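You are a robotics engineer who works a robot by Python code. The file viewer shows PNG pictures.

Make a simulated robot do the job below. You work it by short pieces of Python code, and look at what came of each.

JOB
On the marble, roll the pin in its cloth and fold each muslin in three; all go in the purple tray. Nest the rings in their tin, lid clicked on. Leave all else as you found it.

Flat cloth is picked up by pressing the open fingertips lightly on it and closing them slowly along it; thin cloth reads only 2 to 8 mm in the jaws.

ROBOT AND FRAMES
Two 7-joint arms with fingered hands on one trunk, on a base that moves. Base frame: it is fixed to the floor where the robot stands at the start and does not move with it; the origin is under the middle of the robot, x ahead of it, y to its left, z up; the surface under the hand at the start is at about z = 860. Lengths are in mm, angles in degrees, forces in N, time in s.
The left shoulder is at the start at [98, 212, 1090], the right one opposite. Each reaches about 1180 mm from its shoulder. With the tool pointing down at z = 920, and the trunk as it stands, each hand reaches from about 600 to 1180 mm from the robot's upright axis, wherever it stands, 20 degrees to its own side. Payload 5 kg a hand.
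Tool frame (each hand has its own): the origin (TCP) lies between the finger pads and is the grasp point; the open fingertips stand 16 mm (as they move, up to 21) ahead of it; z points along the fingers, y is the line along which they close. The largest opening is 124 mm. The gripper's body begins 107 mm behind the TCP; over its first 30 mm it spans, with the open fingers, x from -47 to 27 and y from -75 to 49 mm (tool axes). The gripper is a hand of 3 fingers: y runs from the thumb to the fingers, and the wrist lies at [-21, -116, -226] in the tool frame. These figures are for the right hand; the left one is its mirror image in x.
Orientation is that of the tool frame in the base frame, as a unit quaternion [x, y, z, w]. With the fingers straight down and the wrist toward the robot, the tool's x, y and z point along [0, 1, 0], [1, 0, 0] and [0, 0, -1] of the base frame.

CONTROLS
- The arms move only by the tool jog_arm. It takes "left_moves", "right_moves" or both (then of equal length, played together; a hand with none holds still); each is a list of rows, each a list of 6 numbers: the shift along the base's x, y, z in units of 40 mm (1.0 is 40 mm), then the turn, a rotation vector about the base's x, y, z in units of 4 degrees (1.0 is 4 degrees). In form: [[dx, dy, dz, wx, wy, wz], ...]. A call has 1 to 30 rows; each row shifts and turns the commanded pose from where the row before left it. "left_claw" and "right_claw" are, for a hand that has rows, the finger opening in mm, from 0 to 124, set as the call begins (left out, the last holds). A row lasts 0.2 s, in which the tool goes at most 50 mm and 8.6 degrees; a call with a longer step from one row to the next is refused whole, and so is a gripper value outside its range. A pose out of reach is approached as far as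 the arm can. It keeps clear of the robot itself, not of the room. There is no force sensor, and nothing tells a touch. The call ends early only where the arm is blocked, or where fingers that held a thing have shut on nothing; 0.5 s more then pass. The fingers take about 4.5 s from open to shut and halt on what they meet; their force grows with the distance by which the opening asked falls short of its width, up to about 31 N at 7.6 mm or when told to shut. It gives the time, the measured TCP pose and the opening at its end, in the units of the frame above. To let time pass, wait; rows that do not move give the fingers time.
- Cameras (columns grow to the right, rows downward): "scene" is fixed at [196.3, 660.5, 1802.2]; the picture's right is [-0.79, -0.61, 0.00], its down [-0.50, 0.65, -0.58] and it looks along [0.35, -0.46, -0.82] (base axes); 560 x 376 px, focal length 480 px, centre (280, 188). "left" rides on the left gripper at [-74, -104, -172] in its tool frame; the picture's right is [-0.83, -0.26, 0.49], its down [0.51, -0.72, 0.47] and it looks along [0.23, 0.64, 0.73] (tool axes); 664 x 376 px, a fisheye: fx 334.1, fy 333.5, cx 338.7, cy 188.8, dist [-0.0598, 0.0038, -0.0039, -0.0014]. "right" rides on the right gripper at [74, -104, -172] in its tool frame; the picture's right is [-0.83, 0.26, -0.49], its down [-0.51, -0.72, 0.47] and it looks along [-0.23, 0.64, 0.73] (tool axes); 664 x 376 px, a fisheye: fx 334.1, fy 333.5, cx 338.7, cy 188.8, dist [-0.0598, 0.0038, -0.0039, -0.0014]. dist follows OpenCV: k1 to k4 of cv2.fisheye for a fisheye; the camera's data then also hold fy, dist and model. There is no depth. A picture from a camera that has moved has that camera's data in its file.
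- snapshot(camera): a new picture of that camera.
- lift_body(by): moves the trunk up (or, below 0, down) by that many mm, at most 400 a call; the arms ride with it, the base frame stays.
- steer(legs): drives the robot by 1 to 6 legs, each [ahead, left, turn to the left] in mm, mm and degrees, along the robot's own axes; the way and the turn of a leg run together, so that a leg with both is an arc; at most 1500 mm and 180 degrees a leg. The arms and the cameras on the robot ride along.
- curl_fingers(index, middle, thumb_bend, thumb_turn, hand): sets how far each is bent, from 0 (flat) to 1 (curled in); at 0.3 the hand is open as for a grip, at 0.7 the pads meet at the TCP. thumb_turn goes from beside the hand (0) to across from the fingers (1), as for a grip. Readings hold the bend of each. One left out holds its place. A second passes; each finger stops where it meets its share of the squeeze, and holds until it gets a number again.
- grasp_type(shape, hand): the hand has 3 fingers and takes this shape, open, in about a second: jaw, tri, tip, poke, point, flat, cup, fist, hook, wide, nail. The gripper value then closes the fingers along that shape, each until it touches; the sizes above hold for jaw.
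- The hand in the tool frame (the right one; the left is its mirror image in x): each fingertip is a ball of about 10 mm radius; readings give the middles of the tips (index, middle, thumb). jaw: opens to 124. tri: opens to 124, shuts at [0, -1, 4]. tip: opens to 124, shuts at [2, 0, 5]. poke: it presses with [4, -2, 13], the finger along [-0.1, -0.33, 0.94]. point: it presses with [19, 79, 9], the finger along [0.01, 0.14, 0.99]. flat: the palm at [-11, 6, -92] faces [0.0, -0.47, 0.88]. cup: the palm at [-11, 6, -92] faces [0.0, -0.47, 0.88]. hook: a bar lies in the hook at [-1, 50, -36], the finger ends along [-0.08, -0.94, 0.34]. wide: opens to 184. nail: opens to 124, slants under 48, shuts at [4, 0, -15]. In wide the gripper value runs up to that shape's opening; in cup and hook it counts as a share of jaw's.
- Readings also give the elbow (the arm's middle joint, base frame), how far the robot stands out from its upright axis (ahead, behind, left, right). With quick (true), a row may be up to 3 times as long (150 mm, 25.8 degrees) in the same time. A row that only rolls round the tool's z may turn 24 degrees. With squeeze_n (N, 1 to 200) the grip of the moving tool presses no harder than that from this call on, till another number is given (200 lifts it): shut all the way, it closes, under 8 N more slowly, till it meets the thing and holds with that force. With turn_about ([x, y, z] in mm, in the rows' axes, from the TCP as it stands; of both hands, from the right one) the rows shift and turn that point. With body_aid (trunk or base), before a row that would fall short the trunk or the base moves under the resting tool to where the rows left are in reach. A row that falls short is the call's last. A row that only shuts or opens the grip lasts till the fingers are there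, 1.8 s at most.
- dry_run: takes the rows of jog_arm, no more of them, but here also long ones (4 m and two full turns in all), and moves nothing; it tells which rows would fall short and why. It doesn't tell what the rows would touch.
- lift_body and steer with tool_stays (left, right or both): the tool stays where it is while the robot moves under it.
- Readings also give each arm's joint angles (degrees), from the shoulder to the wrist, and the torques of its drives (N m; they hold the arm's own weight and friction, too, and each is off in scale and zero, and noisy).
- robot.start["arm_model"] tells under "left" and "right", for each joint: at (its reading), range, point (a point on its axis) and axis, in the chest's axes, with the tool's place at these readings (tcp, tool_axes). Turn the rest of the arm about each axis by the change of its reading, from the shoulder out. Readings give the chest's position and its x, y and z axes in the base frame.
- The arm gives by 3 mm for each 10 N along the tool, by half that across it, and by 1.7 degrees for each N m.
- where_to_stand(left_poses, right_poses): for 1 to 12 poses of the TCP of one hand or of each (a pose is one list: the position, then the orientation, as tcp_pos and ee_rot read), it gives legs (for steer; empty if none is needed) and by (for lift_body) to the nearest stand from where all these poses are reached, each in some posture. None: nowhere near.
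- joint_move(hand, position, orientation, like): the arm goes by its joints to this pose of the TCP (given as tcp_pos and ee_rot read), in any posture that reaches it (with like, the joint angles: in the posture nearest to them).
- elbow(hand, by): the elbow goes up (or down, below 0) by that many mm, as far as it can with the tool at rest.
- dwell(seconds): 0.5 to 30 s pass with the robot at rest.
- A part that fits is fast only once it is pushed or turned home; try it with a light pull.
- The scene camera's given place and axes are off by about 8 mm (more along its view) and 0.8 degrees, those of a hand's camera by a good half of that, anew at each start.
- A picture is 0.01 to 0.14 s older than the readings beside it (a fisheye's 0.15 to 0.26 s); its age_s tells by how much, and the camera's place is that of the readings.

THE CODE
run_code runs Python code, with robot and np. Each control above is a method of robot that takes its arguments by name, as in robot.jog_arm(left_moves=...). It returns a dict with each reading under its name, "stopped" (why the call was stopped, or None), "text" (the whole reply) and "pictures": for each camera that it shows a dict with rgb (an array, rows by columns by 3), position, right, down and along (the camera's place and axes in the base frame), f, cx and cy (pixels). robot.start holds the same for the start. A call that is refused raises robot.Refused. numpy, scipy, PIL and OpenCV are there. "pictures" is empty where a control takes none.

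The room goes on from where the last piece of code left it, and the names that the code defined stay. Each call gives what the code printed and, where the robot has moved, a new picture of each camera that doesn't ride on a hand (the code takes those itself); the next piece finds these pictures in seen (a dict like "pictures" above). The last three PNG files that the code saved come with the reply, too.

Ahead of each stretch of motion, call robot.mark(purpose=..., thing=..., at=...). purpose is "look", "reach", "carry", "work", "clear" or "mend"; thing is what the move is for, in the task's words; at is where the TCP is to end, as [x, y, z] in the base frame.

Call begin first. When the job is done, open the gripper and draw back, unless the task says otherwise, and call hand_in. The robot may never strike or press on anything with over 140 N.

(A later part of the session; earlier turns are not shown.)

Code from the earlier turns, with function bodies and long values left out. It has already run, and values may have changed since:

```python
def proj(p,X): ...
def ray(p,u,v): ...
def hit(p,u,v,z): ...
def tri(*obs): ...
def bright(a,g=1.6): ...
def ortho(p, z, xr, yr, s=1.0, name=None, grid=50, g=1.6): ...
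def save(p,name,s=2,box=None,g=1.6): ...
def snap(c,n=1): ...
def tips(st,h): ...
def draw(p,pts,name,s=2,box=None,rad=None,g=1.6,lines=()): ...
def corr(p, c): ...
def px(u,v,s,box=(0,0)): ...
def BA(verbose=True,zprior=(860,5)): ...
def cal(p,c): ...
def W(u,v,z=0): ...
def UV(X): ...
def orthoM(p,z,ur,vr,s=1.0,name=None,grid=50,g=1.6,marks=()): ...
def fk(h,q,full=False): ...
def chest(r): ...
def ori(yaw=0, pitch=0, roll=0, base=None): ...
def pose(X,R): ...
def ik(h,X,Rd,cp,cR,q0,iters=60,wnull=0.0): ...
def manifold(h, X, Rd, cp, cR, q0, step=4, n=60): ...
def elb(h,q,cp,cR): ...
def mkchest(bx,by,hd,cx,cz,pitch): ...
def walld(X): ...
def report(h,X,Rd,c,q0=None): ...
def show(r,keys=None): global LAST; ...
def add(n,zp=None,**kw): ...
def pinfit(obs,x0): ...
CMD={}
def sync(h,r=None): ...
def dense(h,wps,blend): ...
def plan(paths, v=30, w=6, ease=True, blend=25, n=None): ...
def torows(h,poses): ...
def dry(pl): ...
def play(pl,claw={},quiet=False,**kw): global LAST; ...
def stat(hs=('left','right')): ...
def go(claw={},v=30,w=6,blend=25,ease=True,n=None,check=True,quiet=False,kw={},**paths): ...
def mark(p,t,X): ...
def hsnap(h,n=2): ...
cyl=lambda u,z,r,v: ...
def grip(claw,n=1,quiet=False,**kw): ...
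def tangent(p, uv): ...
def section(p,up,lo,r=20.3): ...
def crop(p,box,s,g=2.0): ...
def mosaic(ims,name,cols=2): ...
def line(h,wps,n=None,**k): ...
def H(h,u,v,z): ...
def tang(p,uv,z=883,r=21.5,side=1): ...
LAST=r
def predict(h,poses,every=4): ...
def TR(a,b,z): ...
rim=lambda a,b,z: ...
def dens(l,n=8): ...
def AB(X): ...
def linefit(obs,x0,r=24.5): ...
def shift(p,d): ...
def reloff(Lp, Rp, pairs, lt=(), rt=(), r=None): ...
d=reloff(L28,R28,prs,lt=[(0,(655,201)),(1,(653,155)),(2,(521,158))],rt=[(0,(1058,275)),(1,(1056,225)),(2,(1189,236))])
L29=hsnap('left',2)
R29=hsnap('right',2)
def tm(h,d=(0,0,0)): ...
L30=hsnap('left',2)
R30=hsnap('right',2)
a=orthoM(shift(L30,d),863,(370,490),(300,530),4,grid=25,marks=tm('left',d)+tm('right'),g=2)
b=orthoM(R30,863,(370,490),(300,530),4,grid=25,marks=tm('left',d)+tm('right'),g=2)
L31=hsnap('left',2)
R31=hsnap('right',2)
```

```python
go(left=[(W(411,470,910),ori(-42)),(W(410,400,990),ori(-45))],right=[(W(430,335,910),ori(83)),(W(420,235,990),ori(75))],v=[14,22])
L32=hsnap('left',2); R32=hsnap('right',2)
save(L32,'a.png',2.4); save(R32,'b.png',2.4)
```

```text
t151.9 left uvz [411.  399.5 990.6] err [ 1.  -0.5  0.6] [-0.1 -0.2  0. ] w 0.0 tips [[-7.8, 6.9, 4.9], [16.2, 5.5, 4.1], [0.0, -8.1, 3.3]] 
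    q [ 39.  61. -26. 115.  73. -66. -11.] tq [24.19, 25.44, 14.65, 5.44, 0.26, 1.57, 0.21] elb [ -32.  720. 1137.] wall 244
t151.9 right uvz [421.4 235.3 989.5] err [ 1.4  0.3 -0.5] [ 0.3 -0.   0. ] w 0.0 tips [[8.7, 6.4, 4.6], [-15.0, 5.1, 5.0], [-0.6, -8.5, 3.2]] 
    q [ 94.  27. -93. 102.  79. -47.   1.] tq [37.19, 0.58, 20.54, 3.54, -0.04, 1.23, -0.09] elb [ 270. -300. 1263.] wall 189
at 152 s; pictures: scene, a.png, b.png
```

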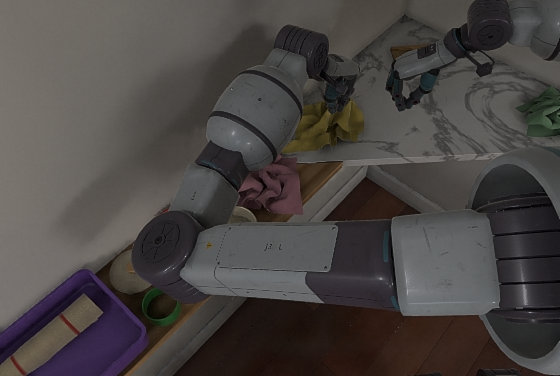

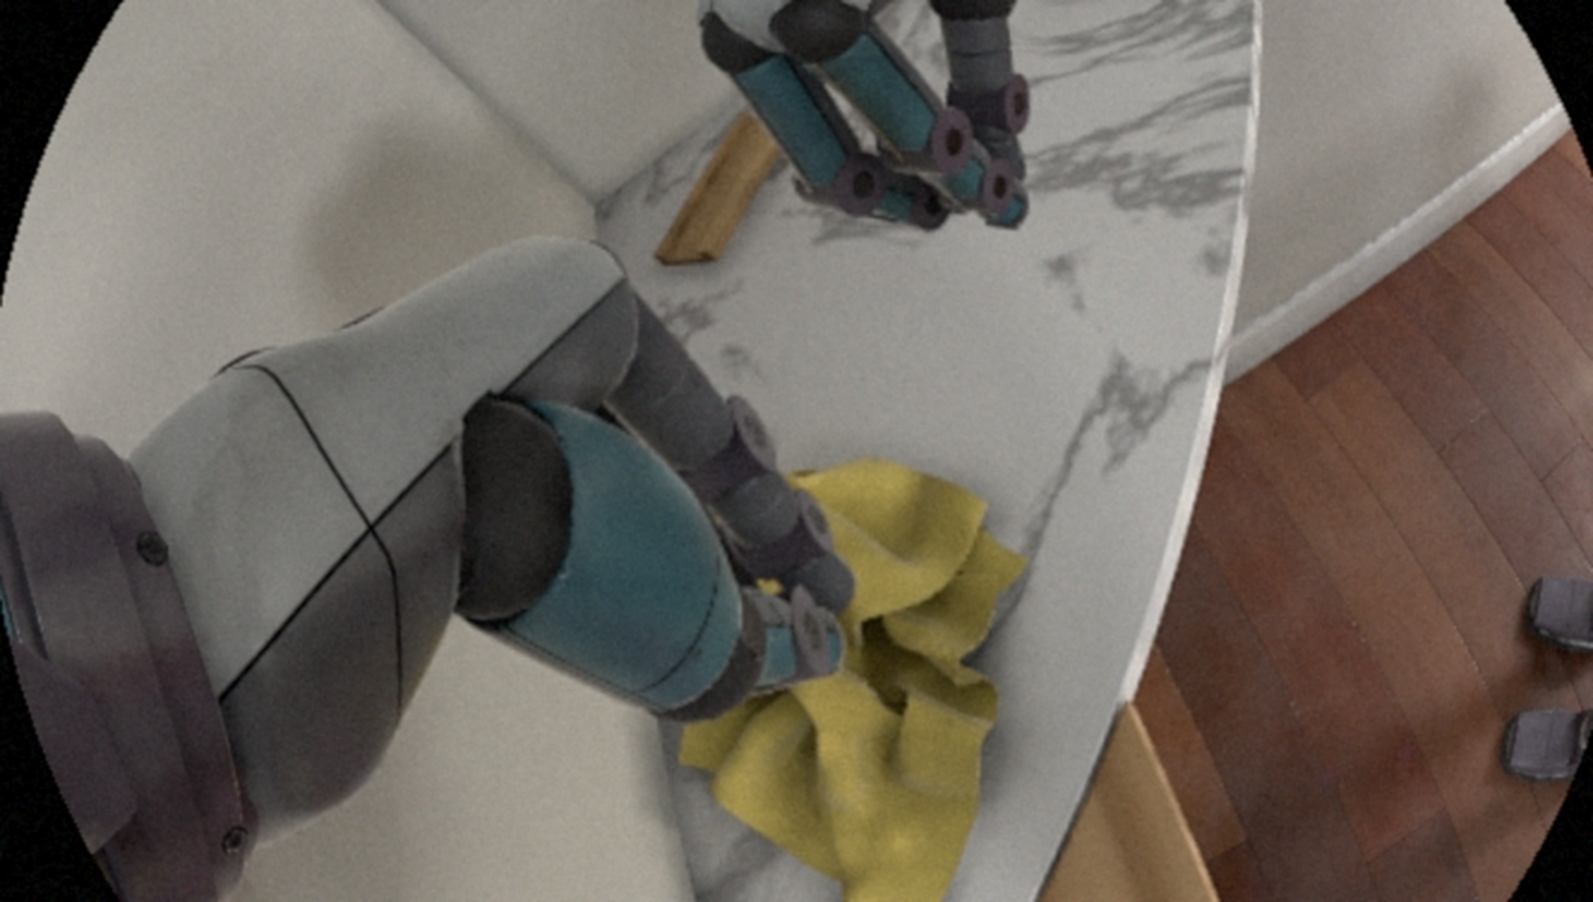

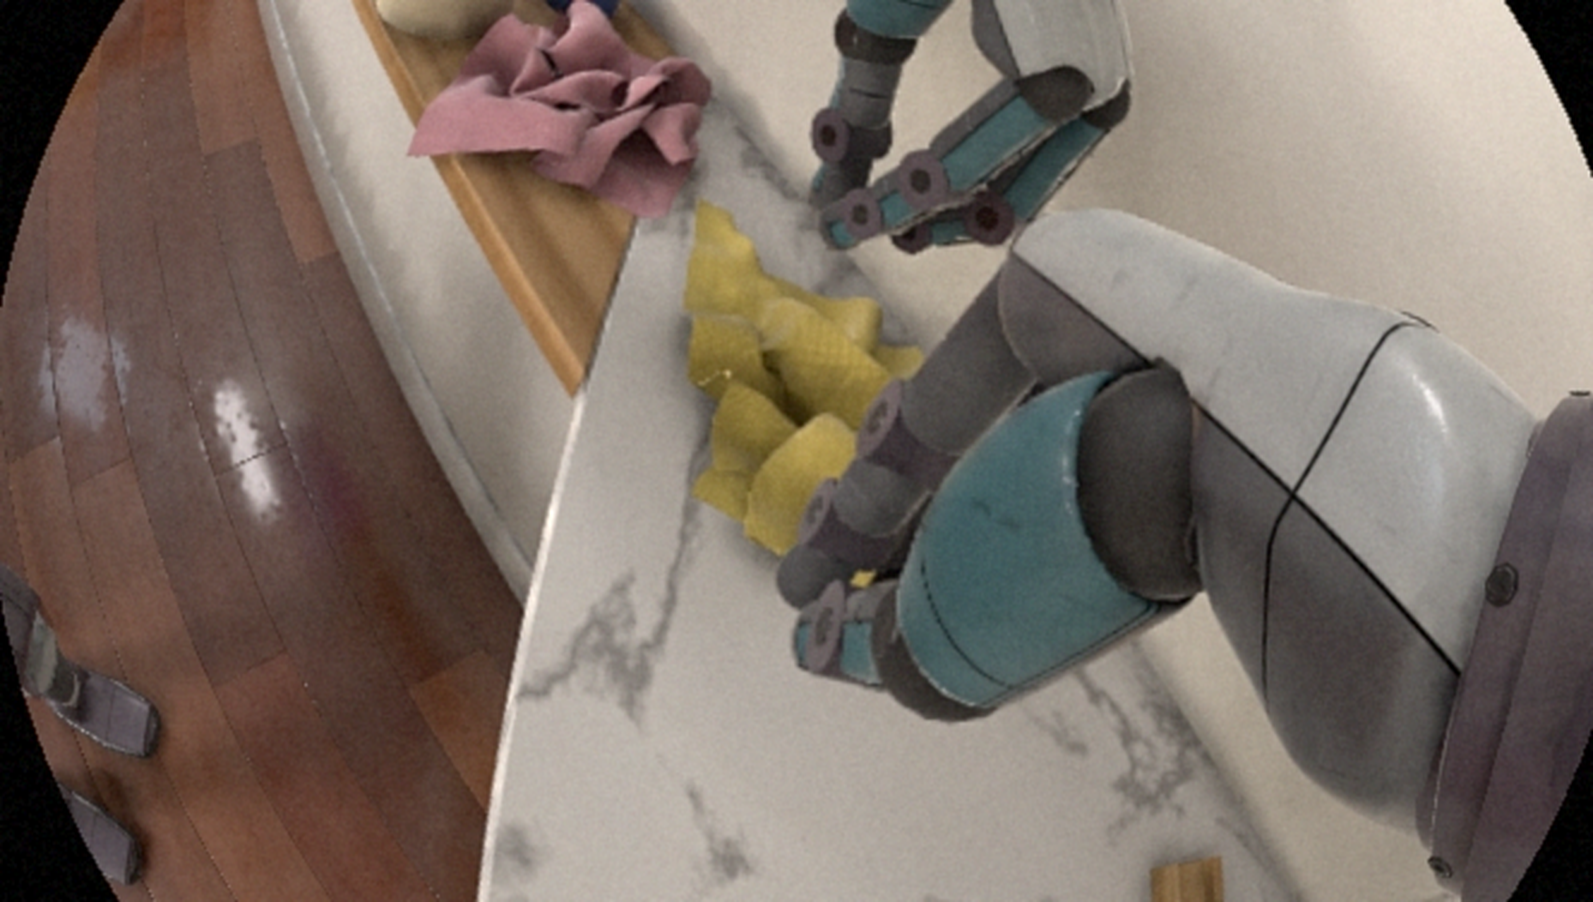

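```python
prs=[((1027,558),(695,492)),((987,503),(745,534)),((1128,703),(578,394))]
d=reloff(L32,R32,prs,lt=[(0,(841,229)),(2,(832,183))],rt=[(0,(1005,207))])
Ls=shift(L32,d)
for a,b in prs: print(UV(tri((Ls,*px(*a,2.4)),(R32,*px(*b,2.4)))[0]))
S32=cal(snap('scene',3),'scene')
orthoM(Ls,866,(350,600),(280,560),4,'a.png',grid=25,g=2); orthoM(R32,866,(350,600),(280,560),4,'b.png',grid=25,g=2); orthoM(S32,866,(350,600),(280,560),4,'c.png',grid=25,g=2)
```

```text
off [ 8.6 -0.4  4.4] [-1.  -0.6  0.7  0.8 -1.6  1.   1.6 -0.5 -0.1  1.1 -0.   0.5]
[416.  330.1 869.6]
[438.6 312.5 877.8]
[357.7 374.2 849.4]
at 152 s; pictures: a.png, b.png, c.png
```

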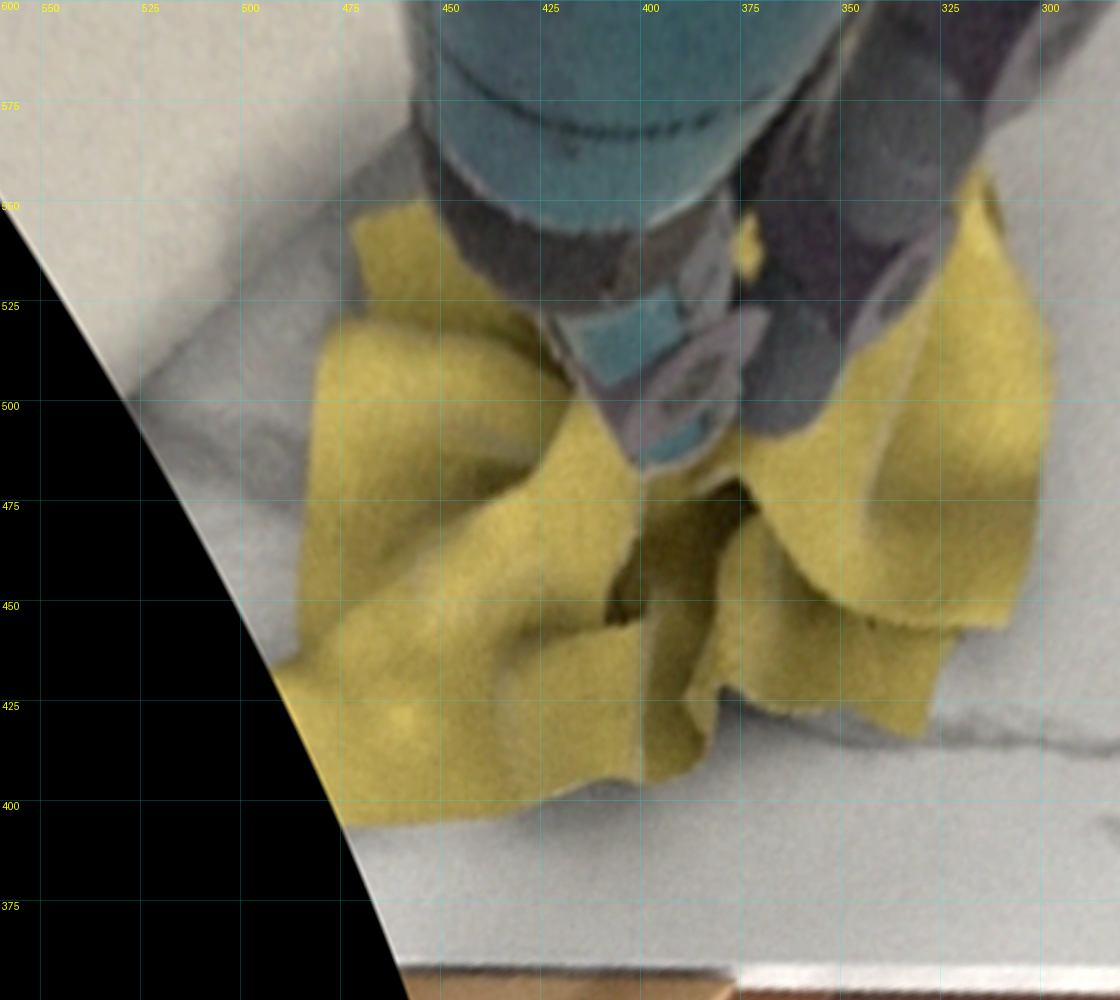

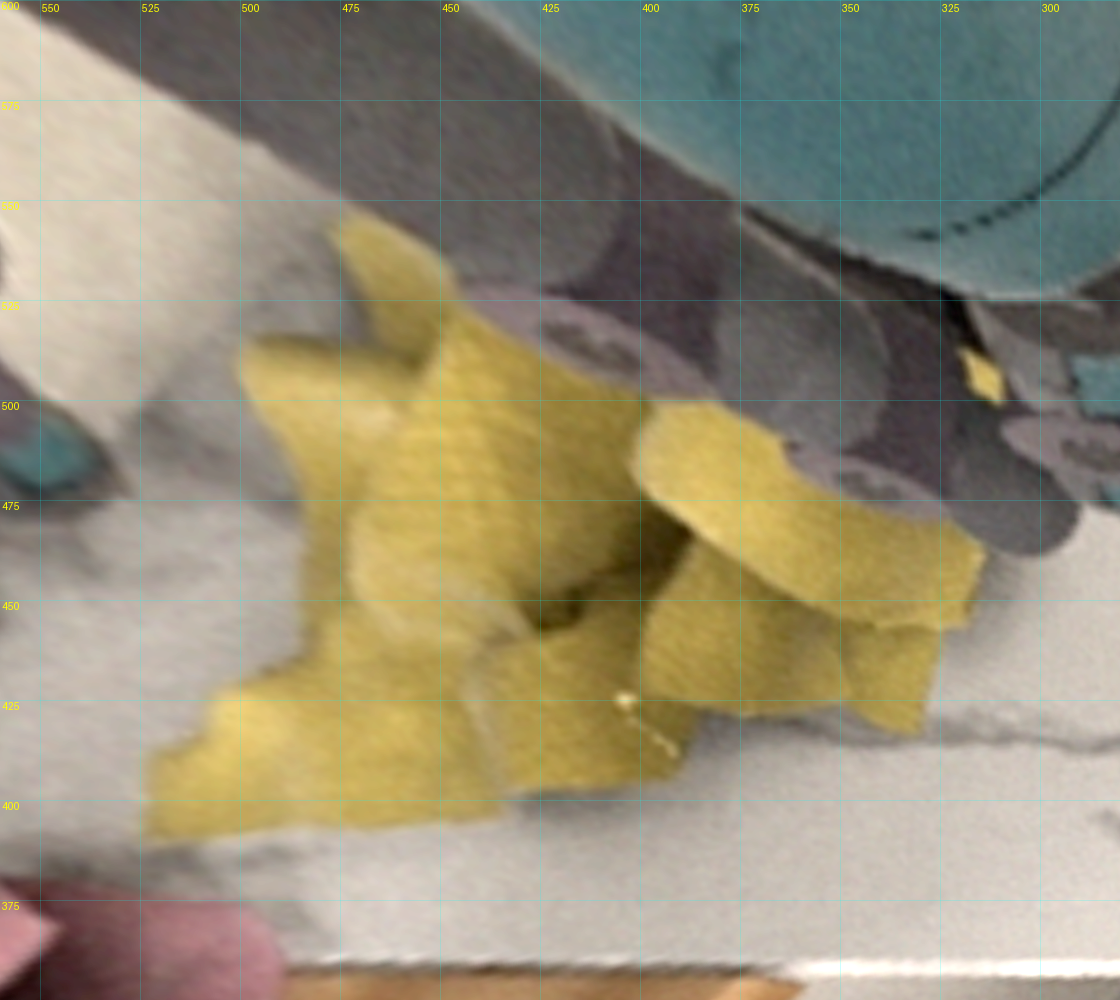

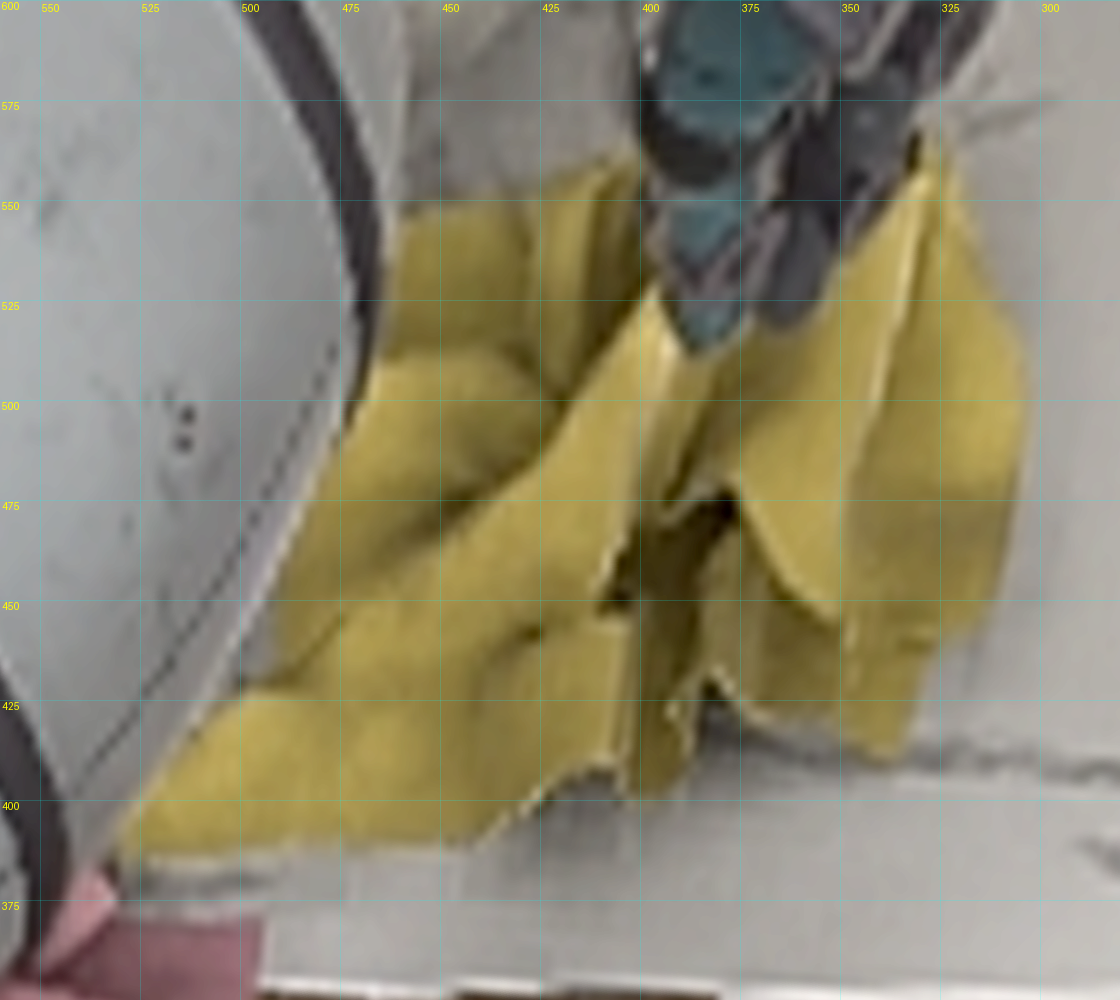

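```python
mark('mend','yellow muslin',W(385,0,878))
go(left=[(W(400,490,930),ori(-28)),(W(395.5,501,900),ori(-25)),(W(395.5,501,876.5),ori(-25))],
   right=[(W(410,335,930),ori(75)),(W(412.5,342,900),ori(75,0,4)),(W(412.5,342,876.5),ori(75,0,4))],v=[26,16,8],blend=10)
L33=hsnap('left',2); R33=hsnap('right',2)
mosaic([crop(L33,(260,40,520,340),3.2),crop(R33,(160,40,420,340),3.2)],'b.png',2)
```

```text
t154.6 left uvz [395.9 500.4 878.4] err [ 0.4 -0.6  1.9] [ 0.2 -0.1  0.1] w 0.0 tips [[-10.0, 3.6, 5.6], [15.9, 1.9, 5.2], [0.9, -5.0, 2.9]] 
    q [ 21.  66. -21. 111.  61. -49.   3.] tq [17.27, 32.24, 14.17, 6.57, 0.03, 1.16, 0.21] elb [-105.  743. 1149.] wall 280
t154.6 right uvz [413.8 343.4 878.7] err [1.3 1.4 2.2] [ 0.2 -0.1 -0.1] w 0.0 tips [[9.6, 3.1, 4.9], [-15.1, 2.0, 4.5], [-1.9, -7.3, 3.7]] 
    q [ 86.  13. -96.  87.  76. -42.   1.] tq [33.51, -0.56, 15.94, 4.74, -0.26, 0.44, -0.09] elb [ 283. -190. 1193.] wall 257
at 155 s; pictures: scene, b.png
```

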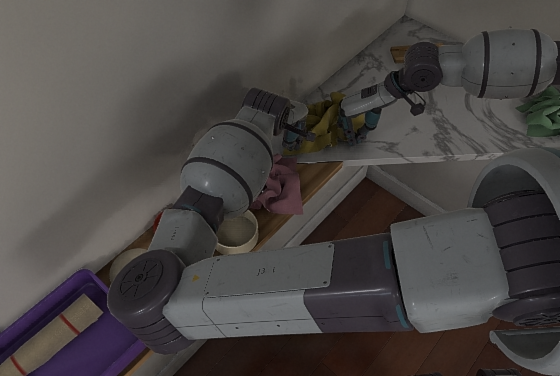

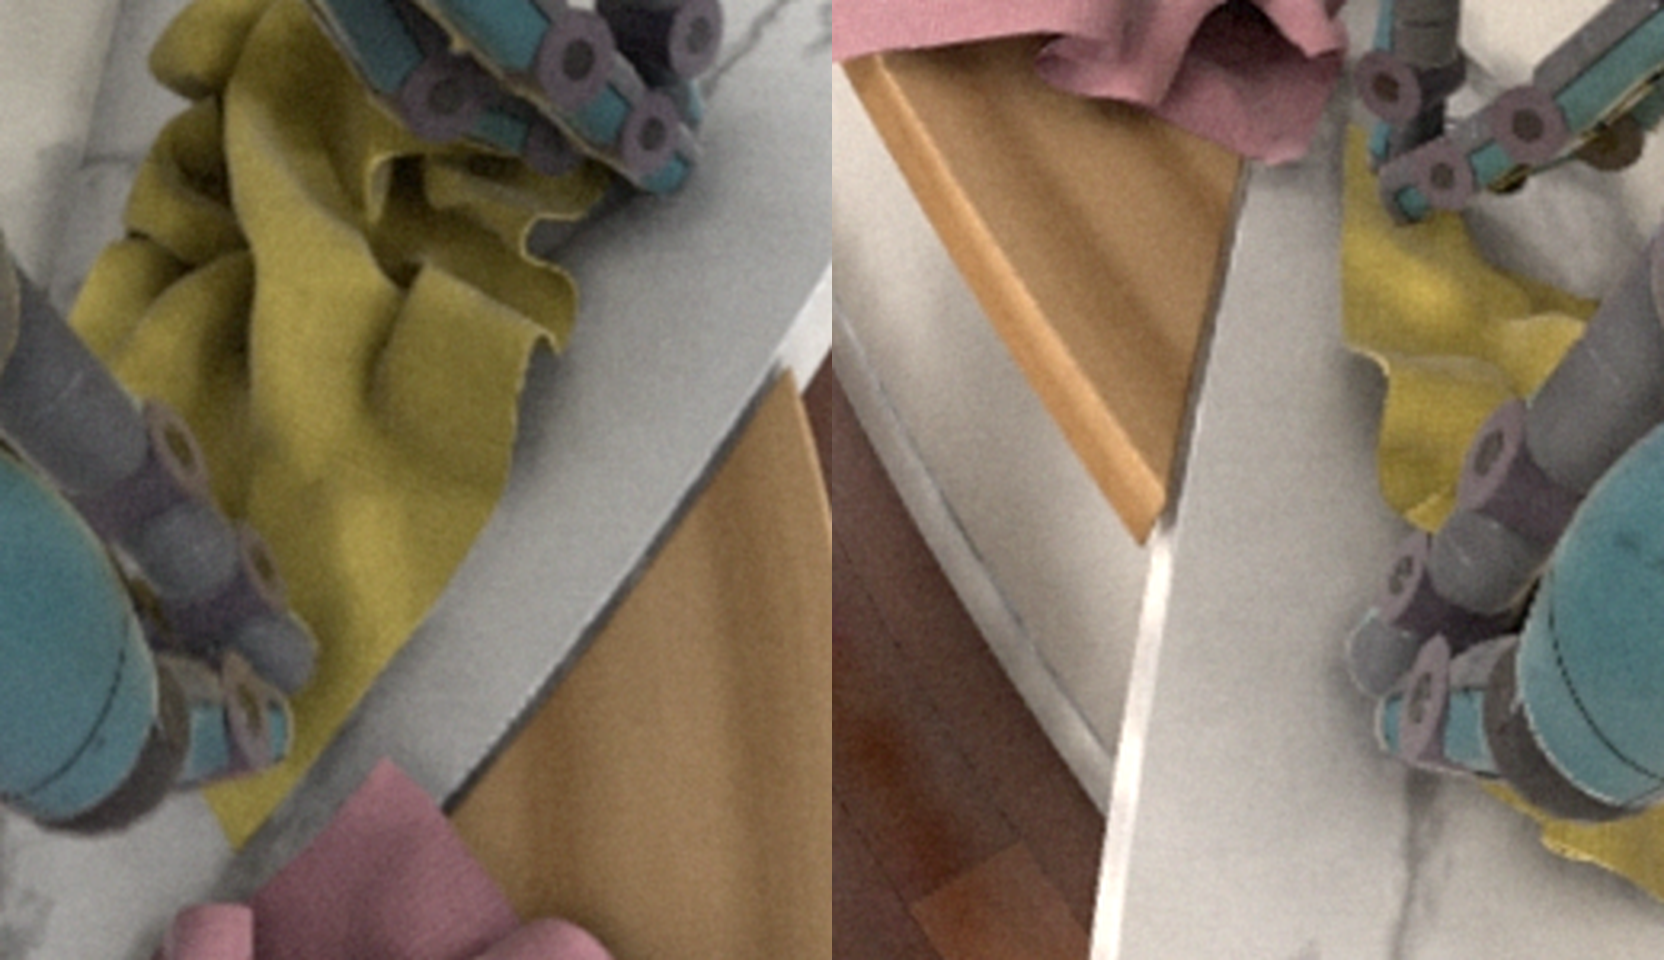

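```python
stat()
ps=snap('scene',3)
pl=hsnap('left',3); pr=hsnap('right',3)
save(ps,'s.png',3)
save(pl,'l.png',2)
save(pr,'r.png',2)
```

```text
t154.6 left uvz [395.9 500.4 878.4] err [ 0.4 -0.6  1.9] [ 0.2 -0.1  0.1] w 0.0 tips [[-10.0, 3.6, 5.6], [15.9, 1.9, 5.2], [0.9, -5.0, 2.9]] 
    q [ 21.  66. -21. 111.  61. -49.   3.] tq [17.27, 32.24, 14.17, 6.57, 0.03, 1.16, 0.21] elb [-105.  743. 1149.] wall 280
t154.6 right uvz [413.8 343.4 878.7] err [1.3 1.4 2.2] [ 0.2 -0.1 -0.1] w 0.0 tips [[9.6, 3.1, 4.9], [-15.1, 2.0, 4.5], [-1.9, -7.3, 3.7]] 
    q [ 86.  13. -96.  87.  76. -42.   1.] tq [33.51, -0.56, 15.94, 4.74, -0.26, 0.44, -0.09] elb [ 283. -190. 1193.] wall 257
at 155 s; pictures: s.png, l.png, r.png
```

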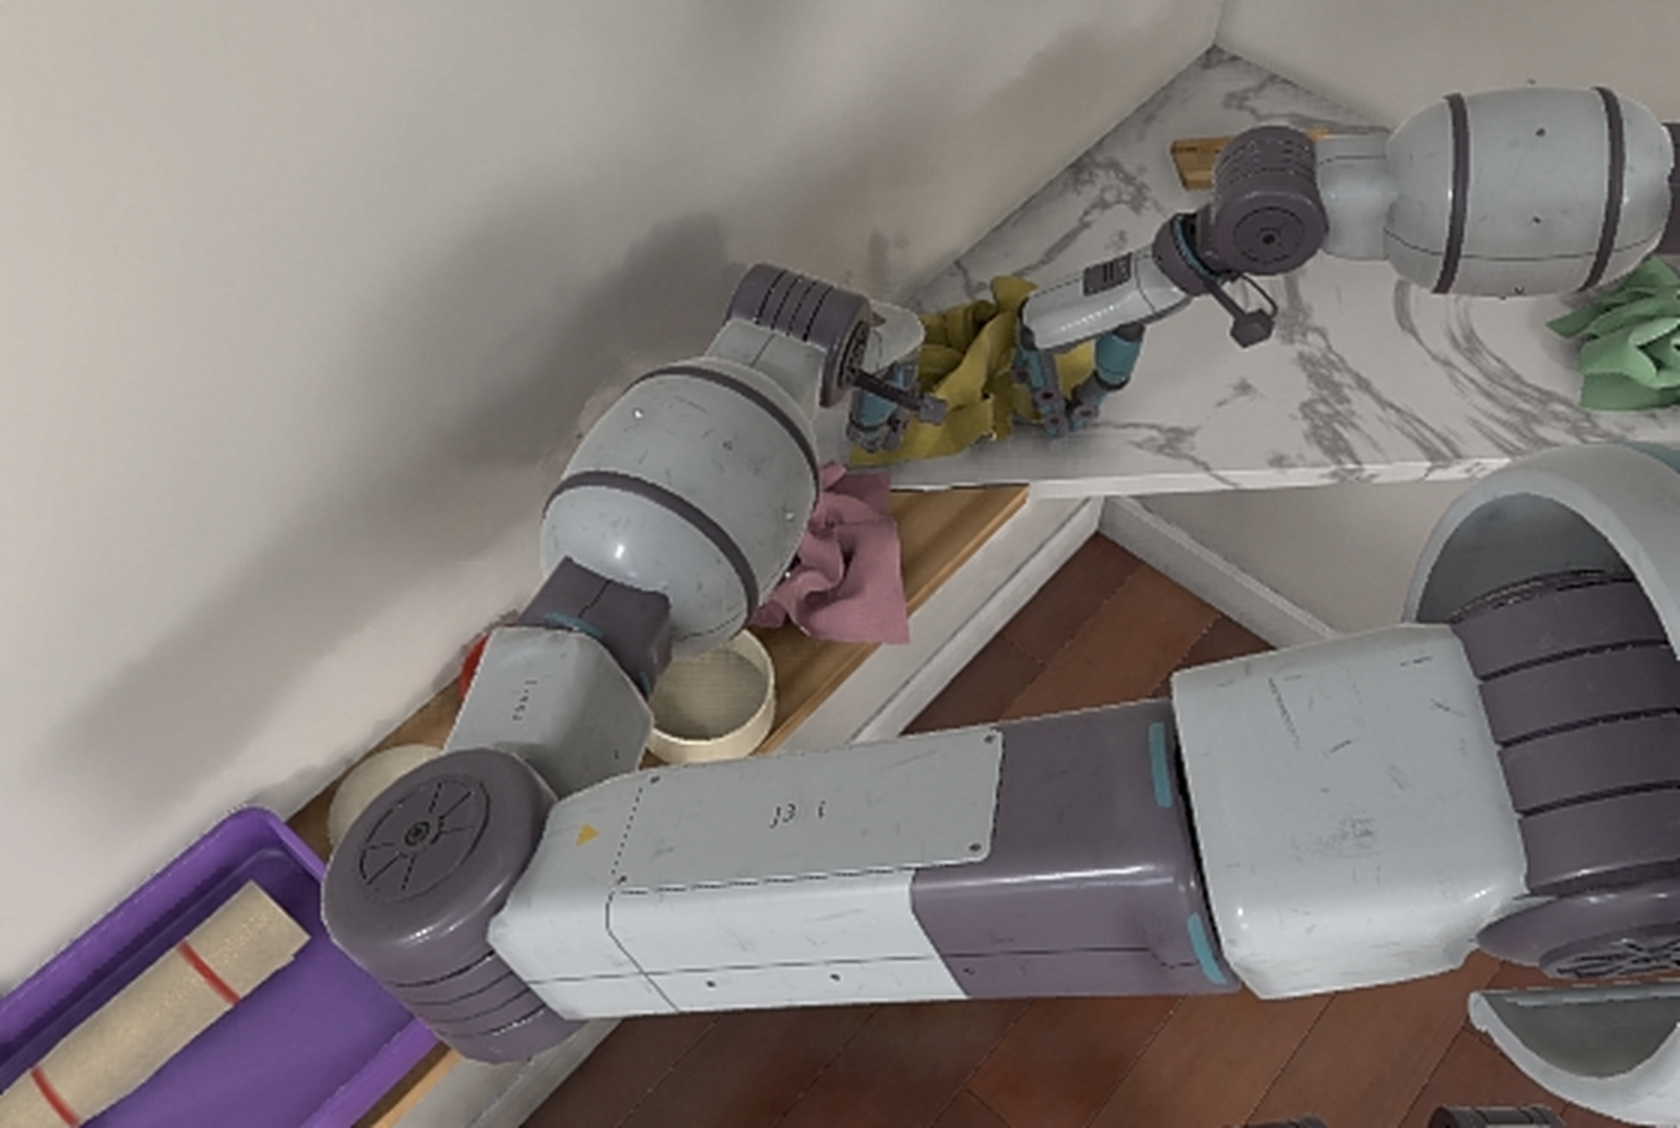

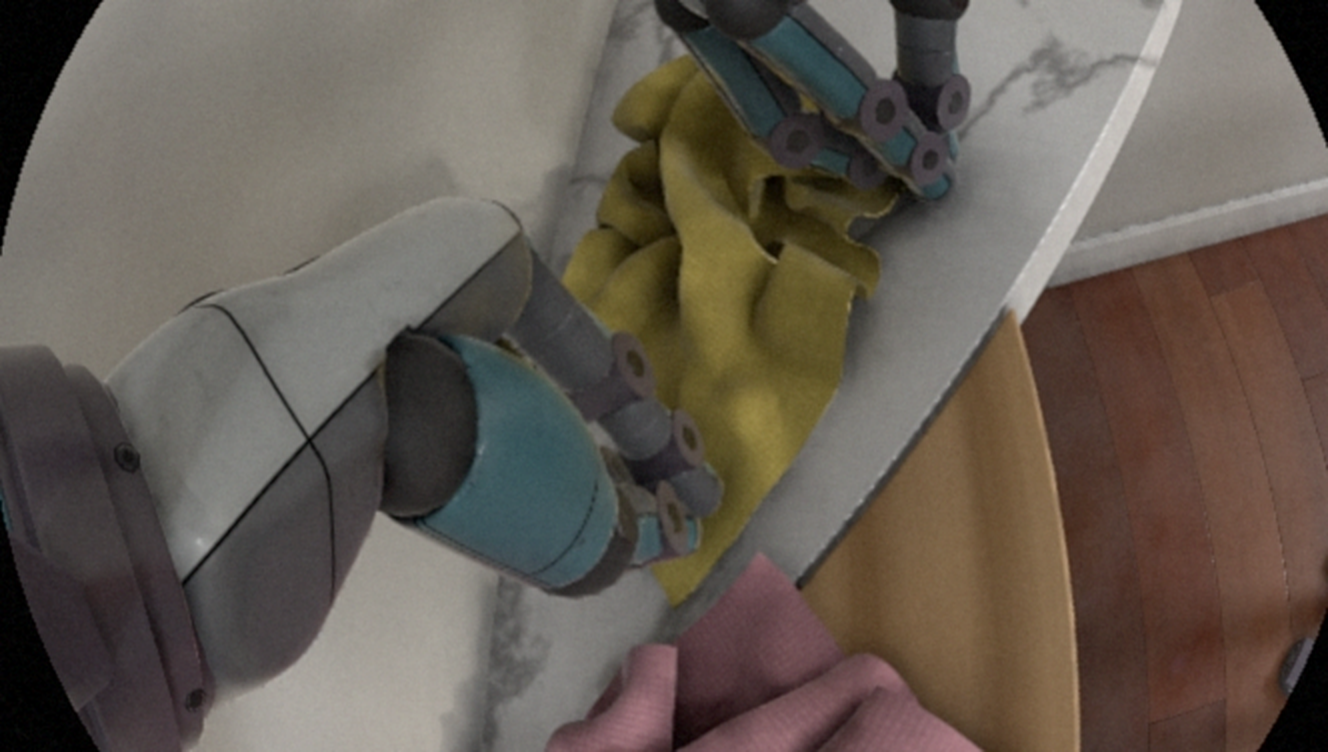

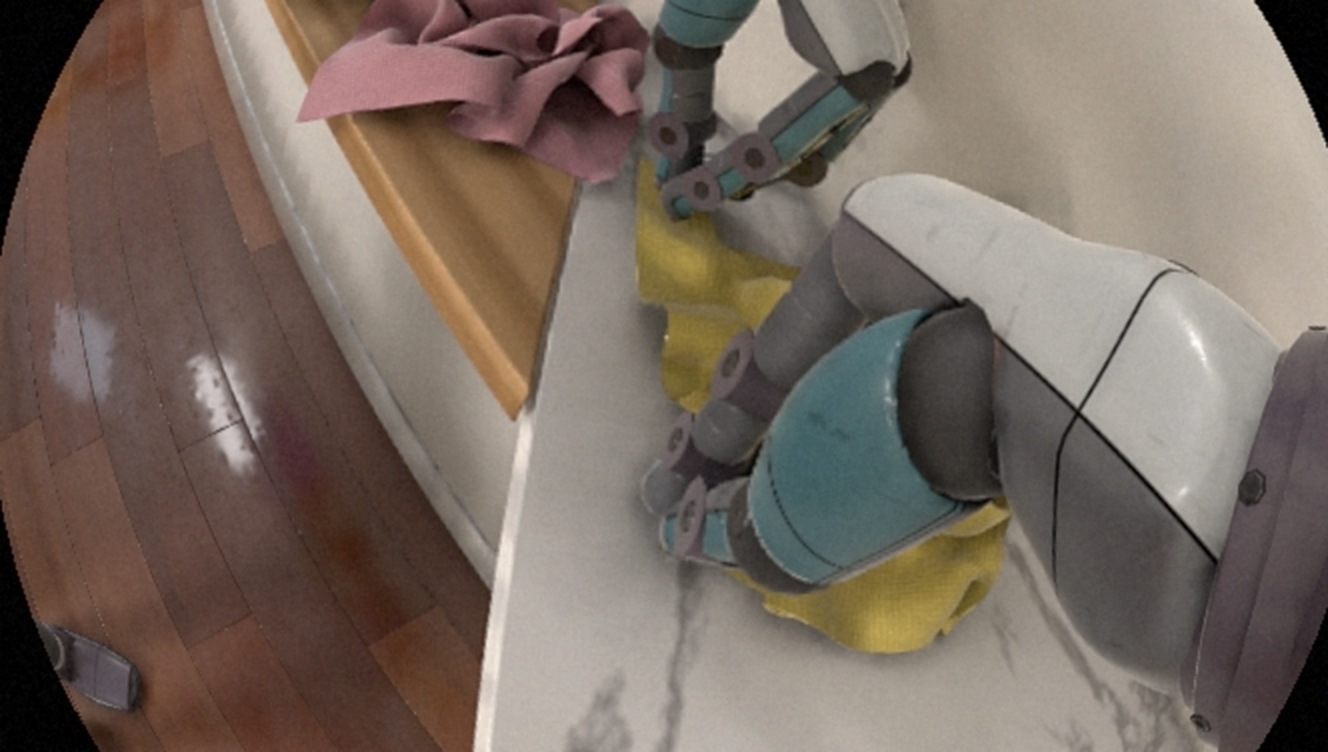

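```python
mark('carry','yellow muslin',W(385,0,877))
RL=CMD['left'][1]; RR=CMD['right'][1]
r=go(left=[(W(397,480,876.5),RL),(W(394,215,877),RL)],right=[(W(402,285,876.5),RR),(W(385,0,876.5),RR)],v=24)
ps=snap('scene',3); pl=hsnap('left',3); pr=hsnap('right',3)
save(ps,'s.png',4,box=(280,0,560,200))
save(pl,'l.png',2)
save(pr,'r.png',2)
```

```text
t158.7 left uvz [394.9 213.9 879.3] err [ 0.9 -1.1  2.3] [ 0.1 -0.3  0.4] w 0.0 tips [[-12.8, 1.3, 3.8], [15.9, 1.3, 3.7], [0.9, -2.6, 2.3]] 
    q [ 35.  38. -37. 120.  30. -74.  24.] tq [21.54, 13.24, 8.14, 9.59, -0.29, 1.0, 0.14] elb [ -1. 588. 991.] wall 315
t158.7 right uvz [387.2   1.2 878.4] err [2.2 1.2 1.9] [ 0.2 -0.4 -0.1] w 0.0 tips [[9.9, 2.1, 5.4], [-15.1, 2.0, 4.5], [-1.7, -5.8, 2.7]] 
    q [ 85.  51. -95. 106.  92. -40. -26.] tq [26.47, 6.1, 15.68, 4.23, 0.06, 0.26, -0.06] elb [ 144. -464. 1232.] wall 162
at 160 s; pictures: scene, s.png, l.png, r.png
```

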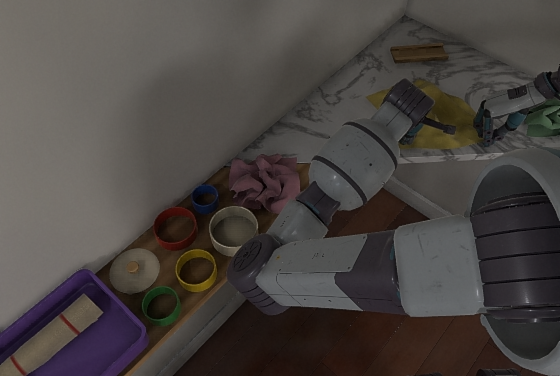

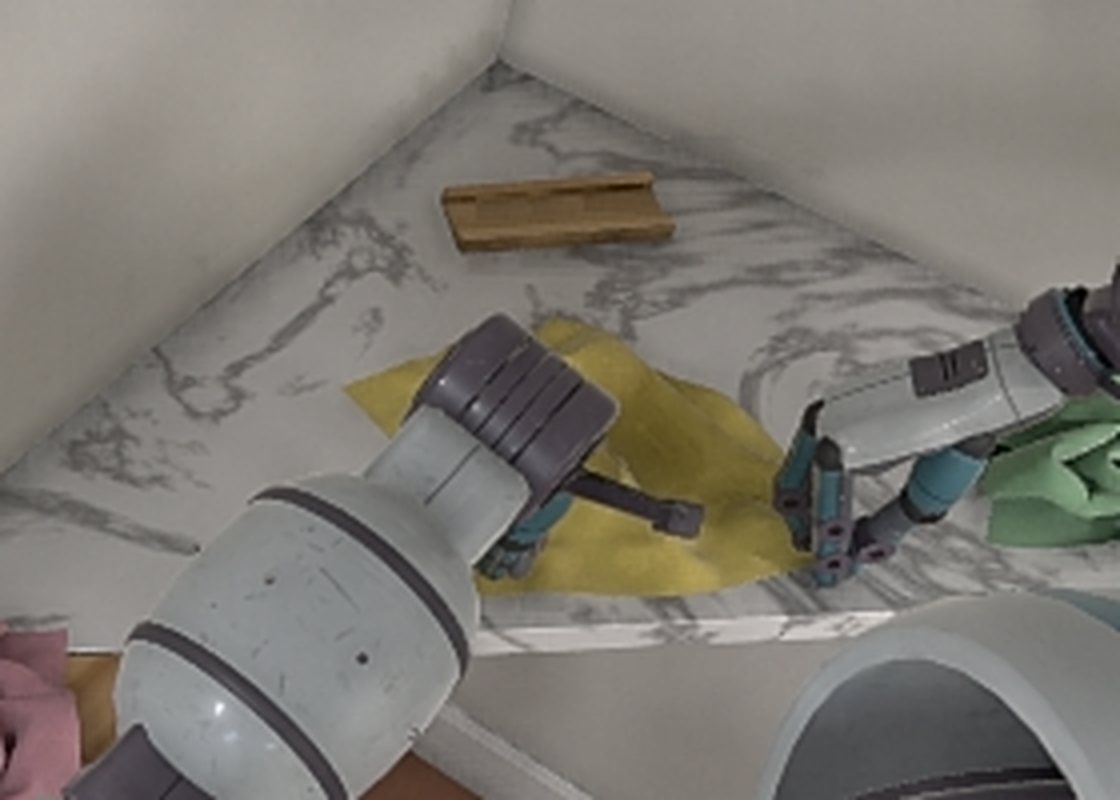

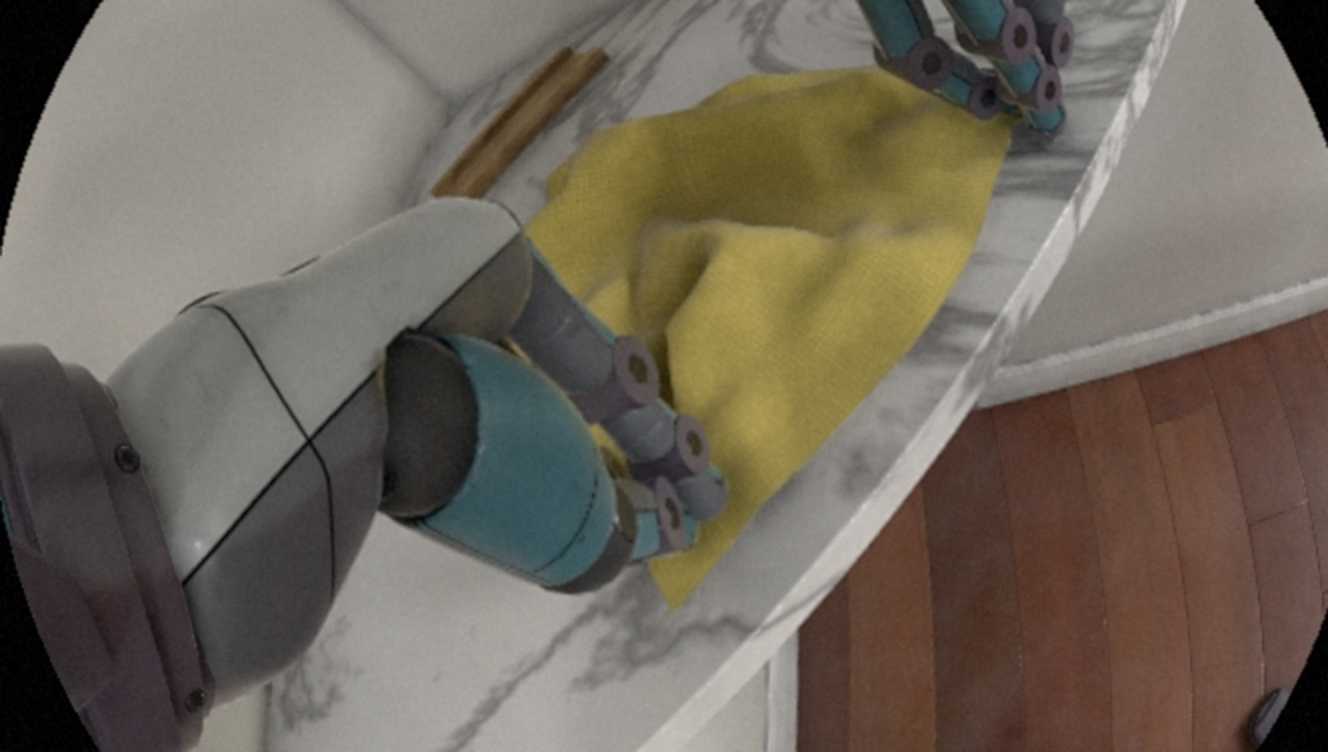

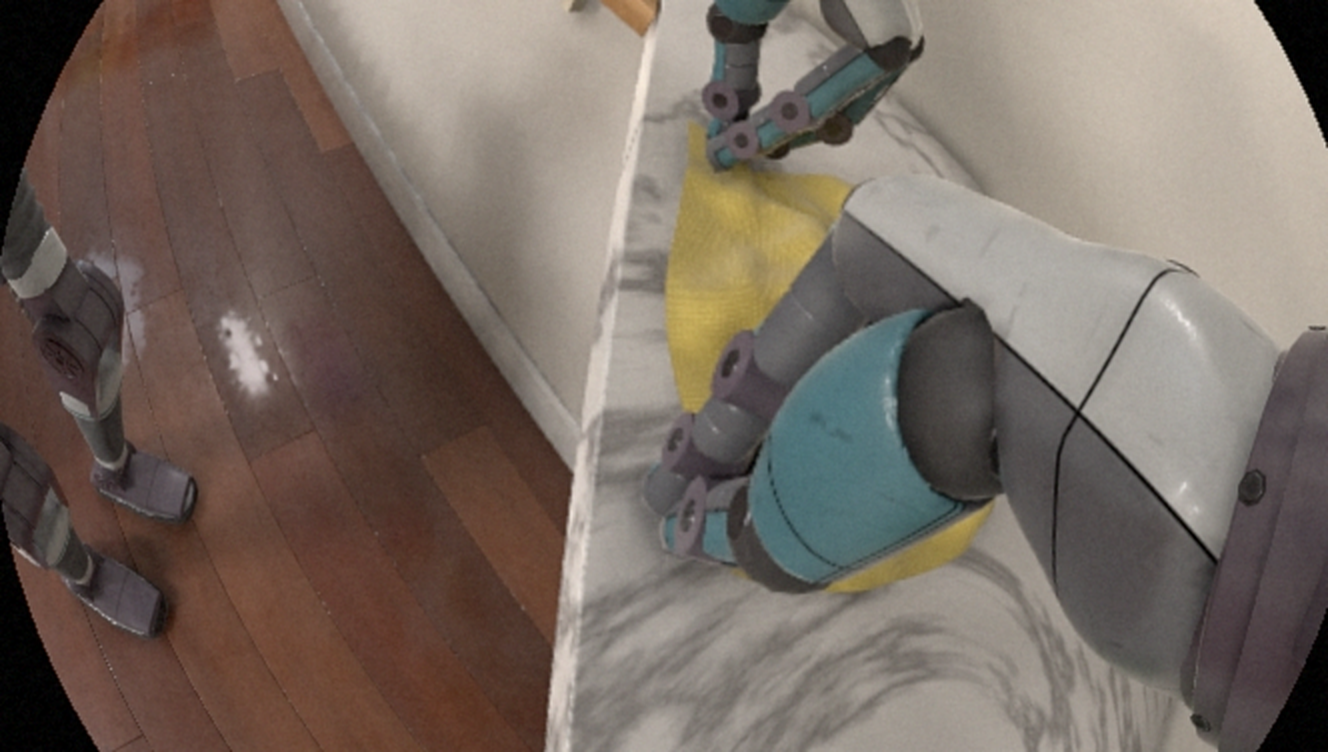

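```python
psc=cal(ps,'scene')
im1=orthoM(psc,863,(330,700),(-80,380),2.0)
im2=orthoM(shift(pl,W(4.5,0,-1)),863,(330,700),(-80,380),2.0)
im3=orthoM(pr,863,(330,700),(-80,380),2.0)
mosaic([im1,im2,im3],'o.png',2)
print(UV(hit(pl,675/2,610/2,863)),UV(hit(pr,691/2,123/2,863)),UV(hit(pl,1020/2,112/2,863)))
```

```text
[376.8 236.8 863. ] [386.4 232.7 863. ] [389.8  -2.6 863. ]
at 160 s; pictures: o.png
```

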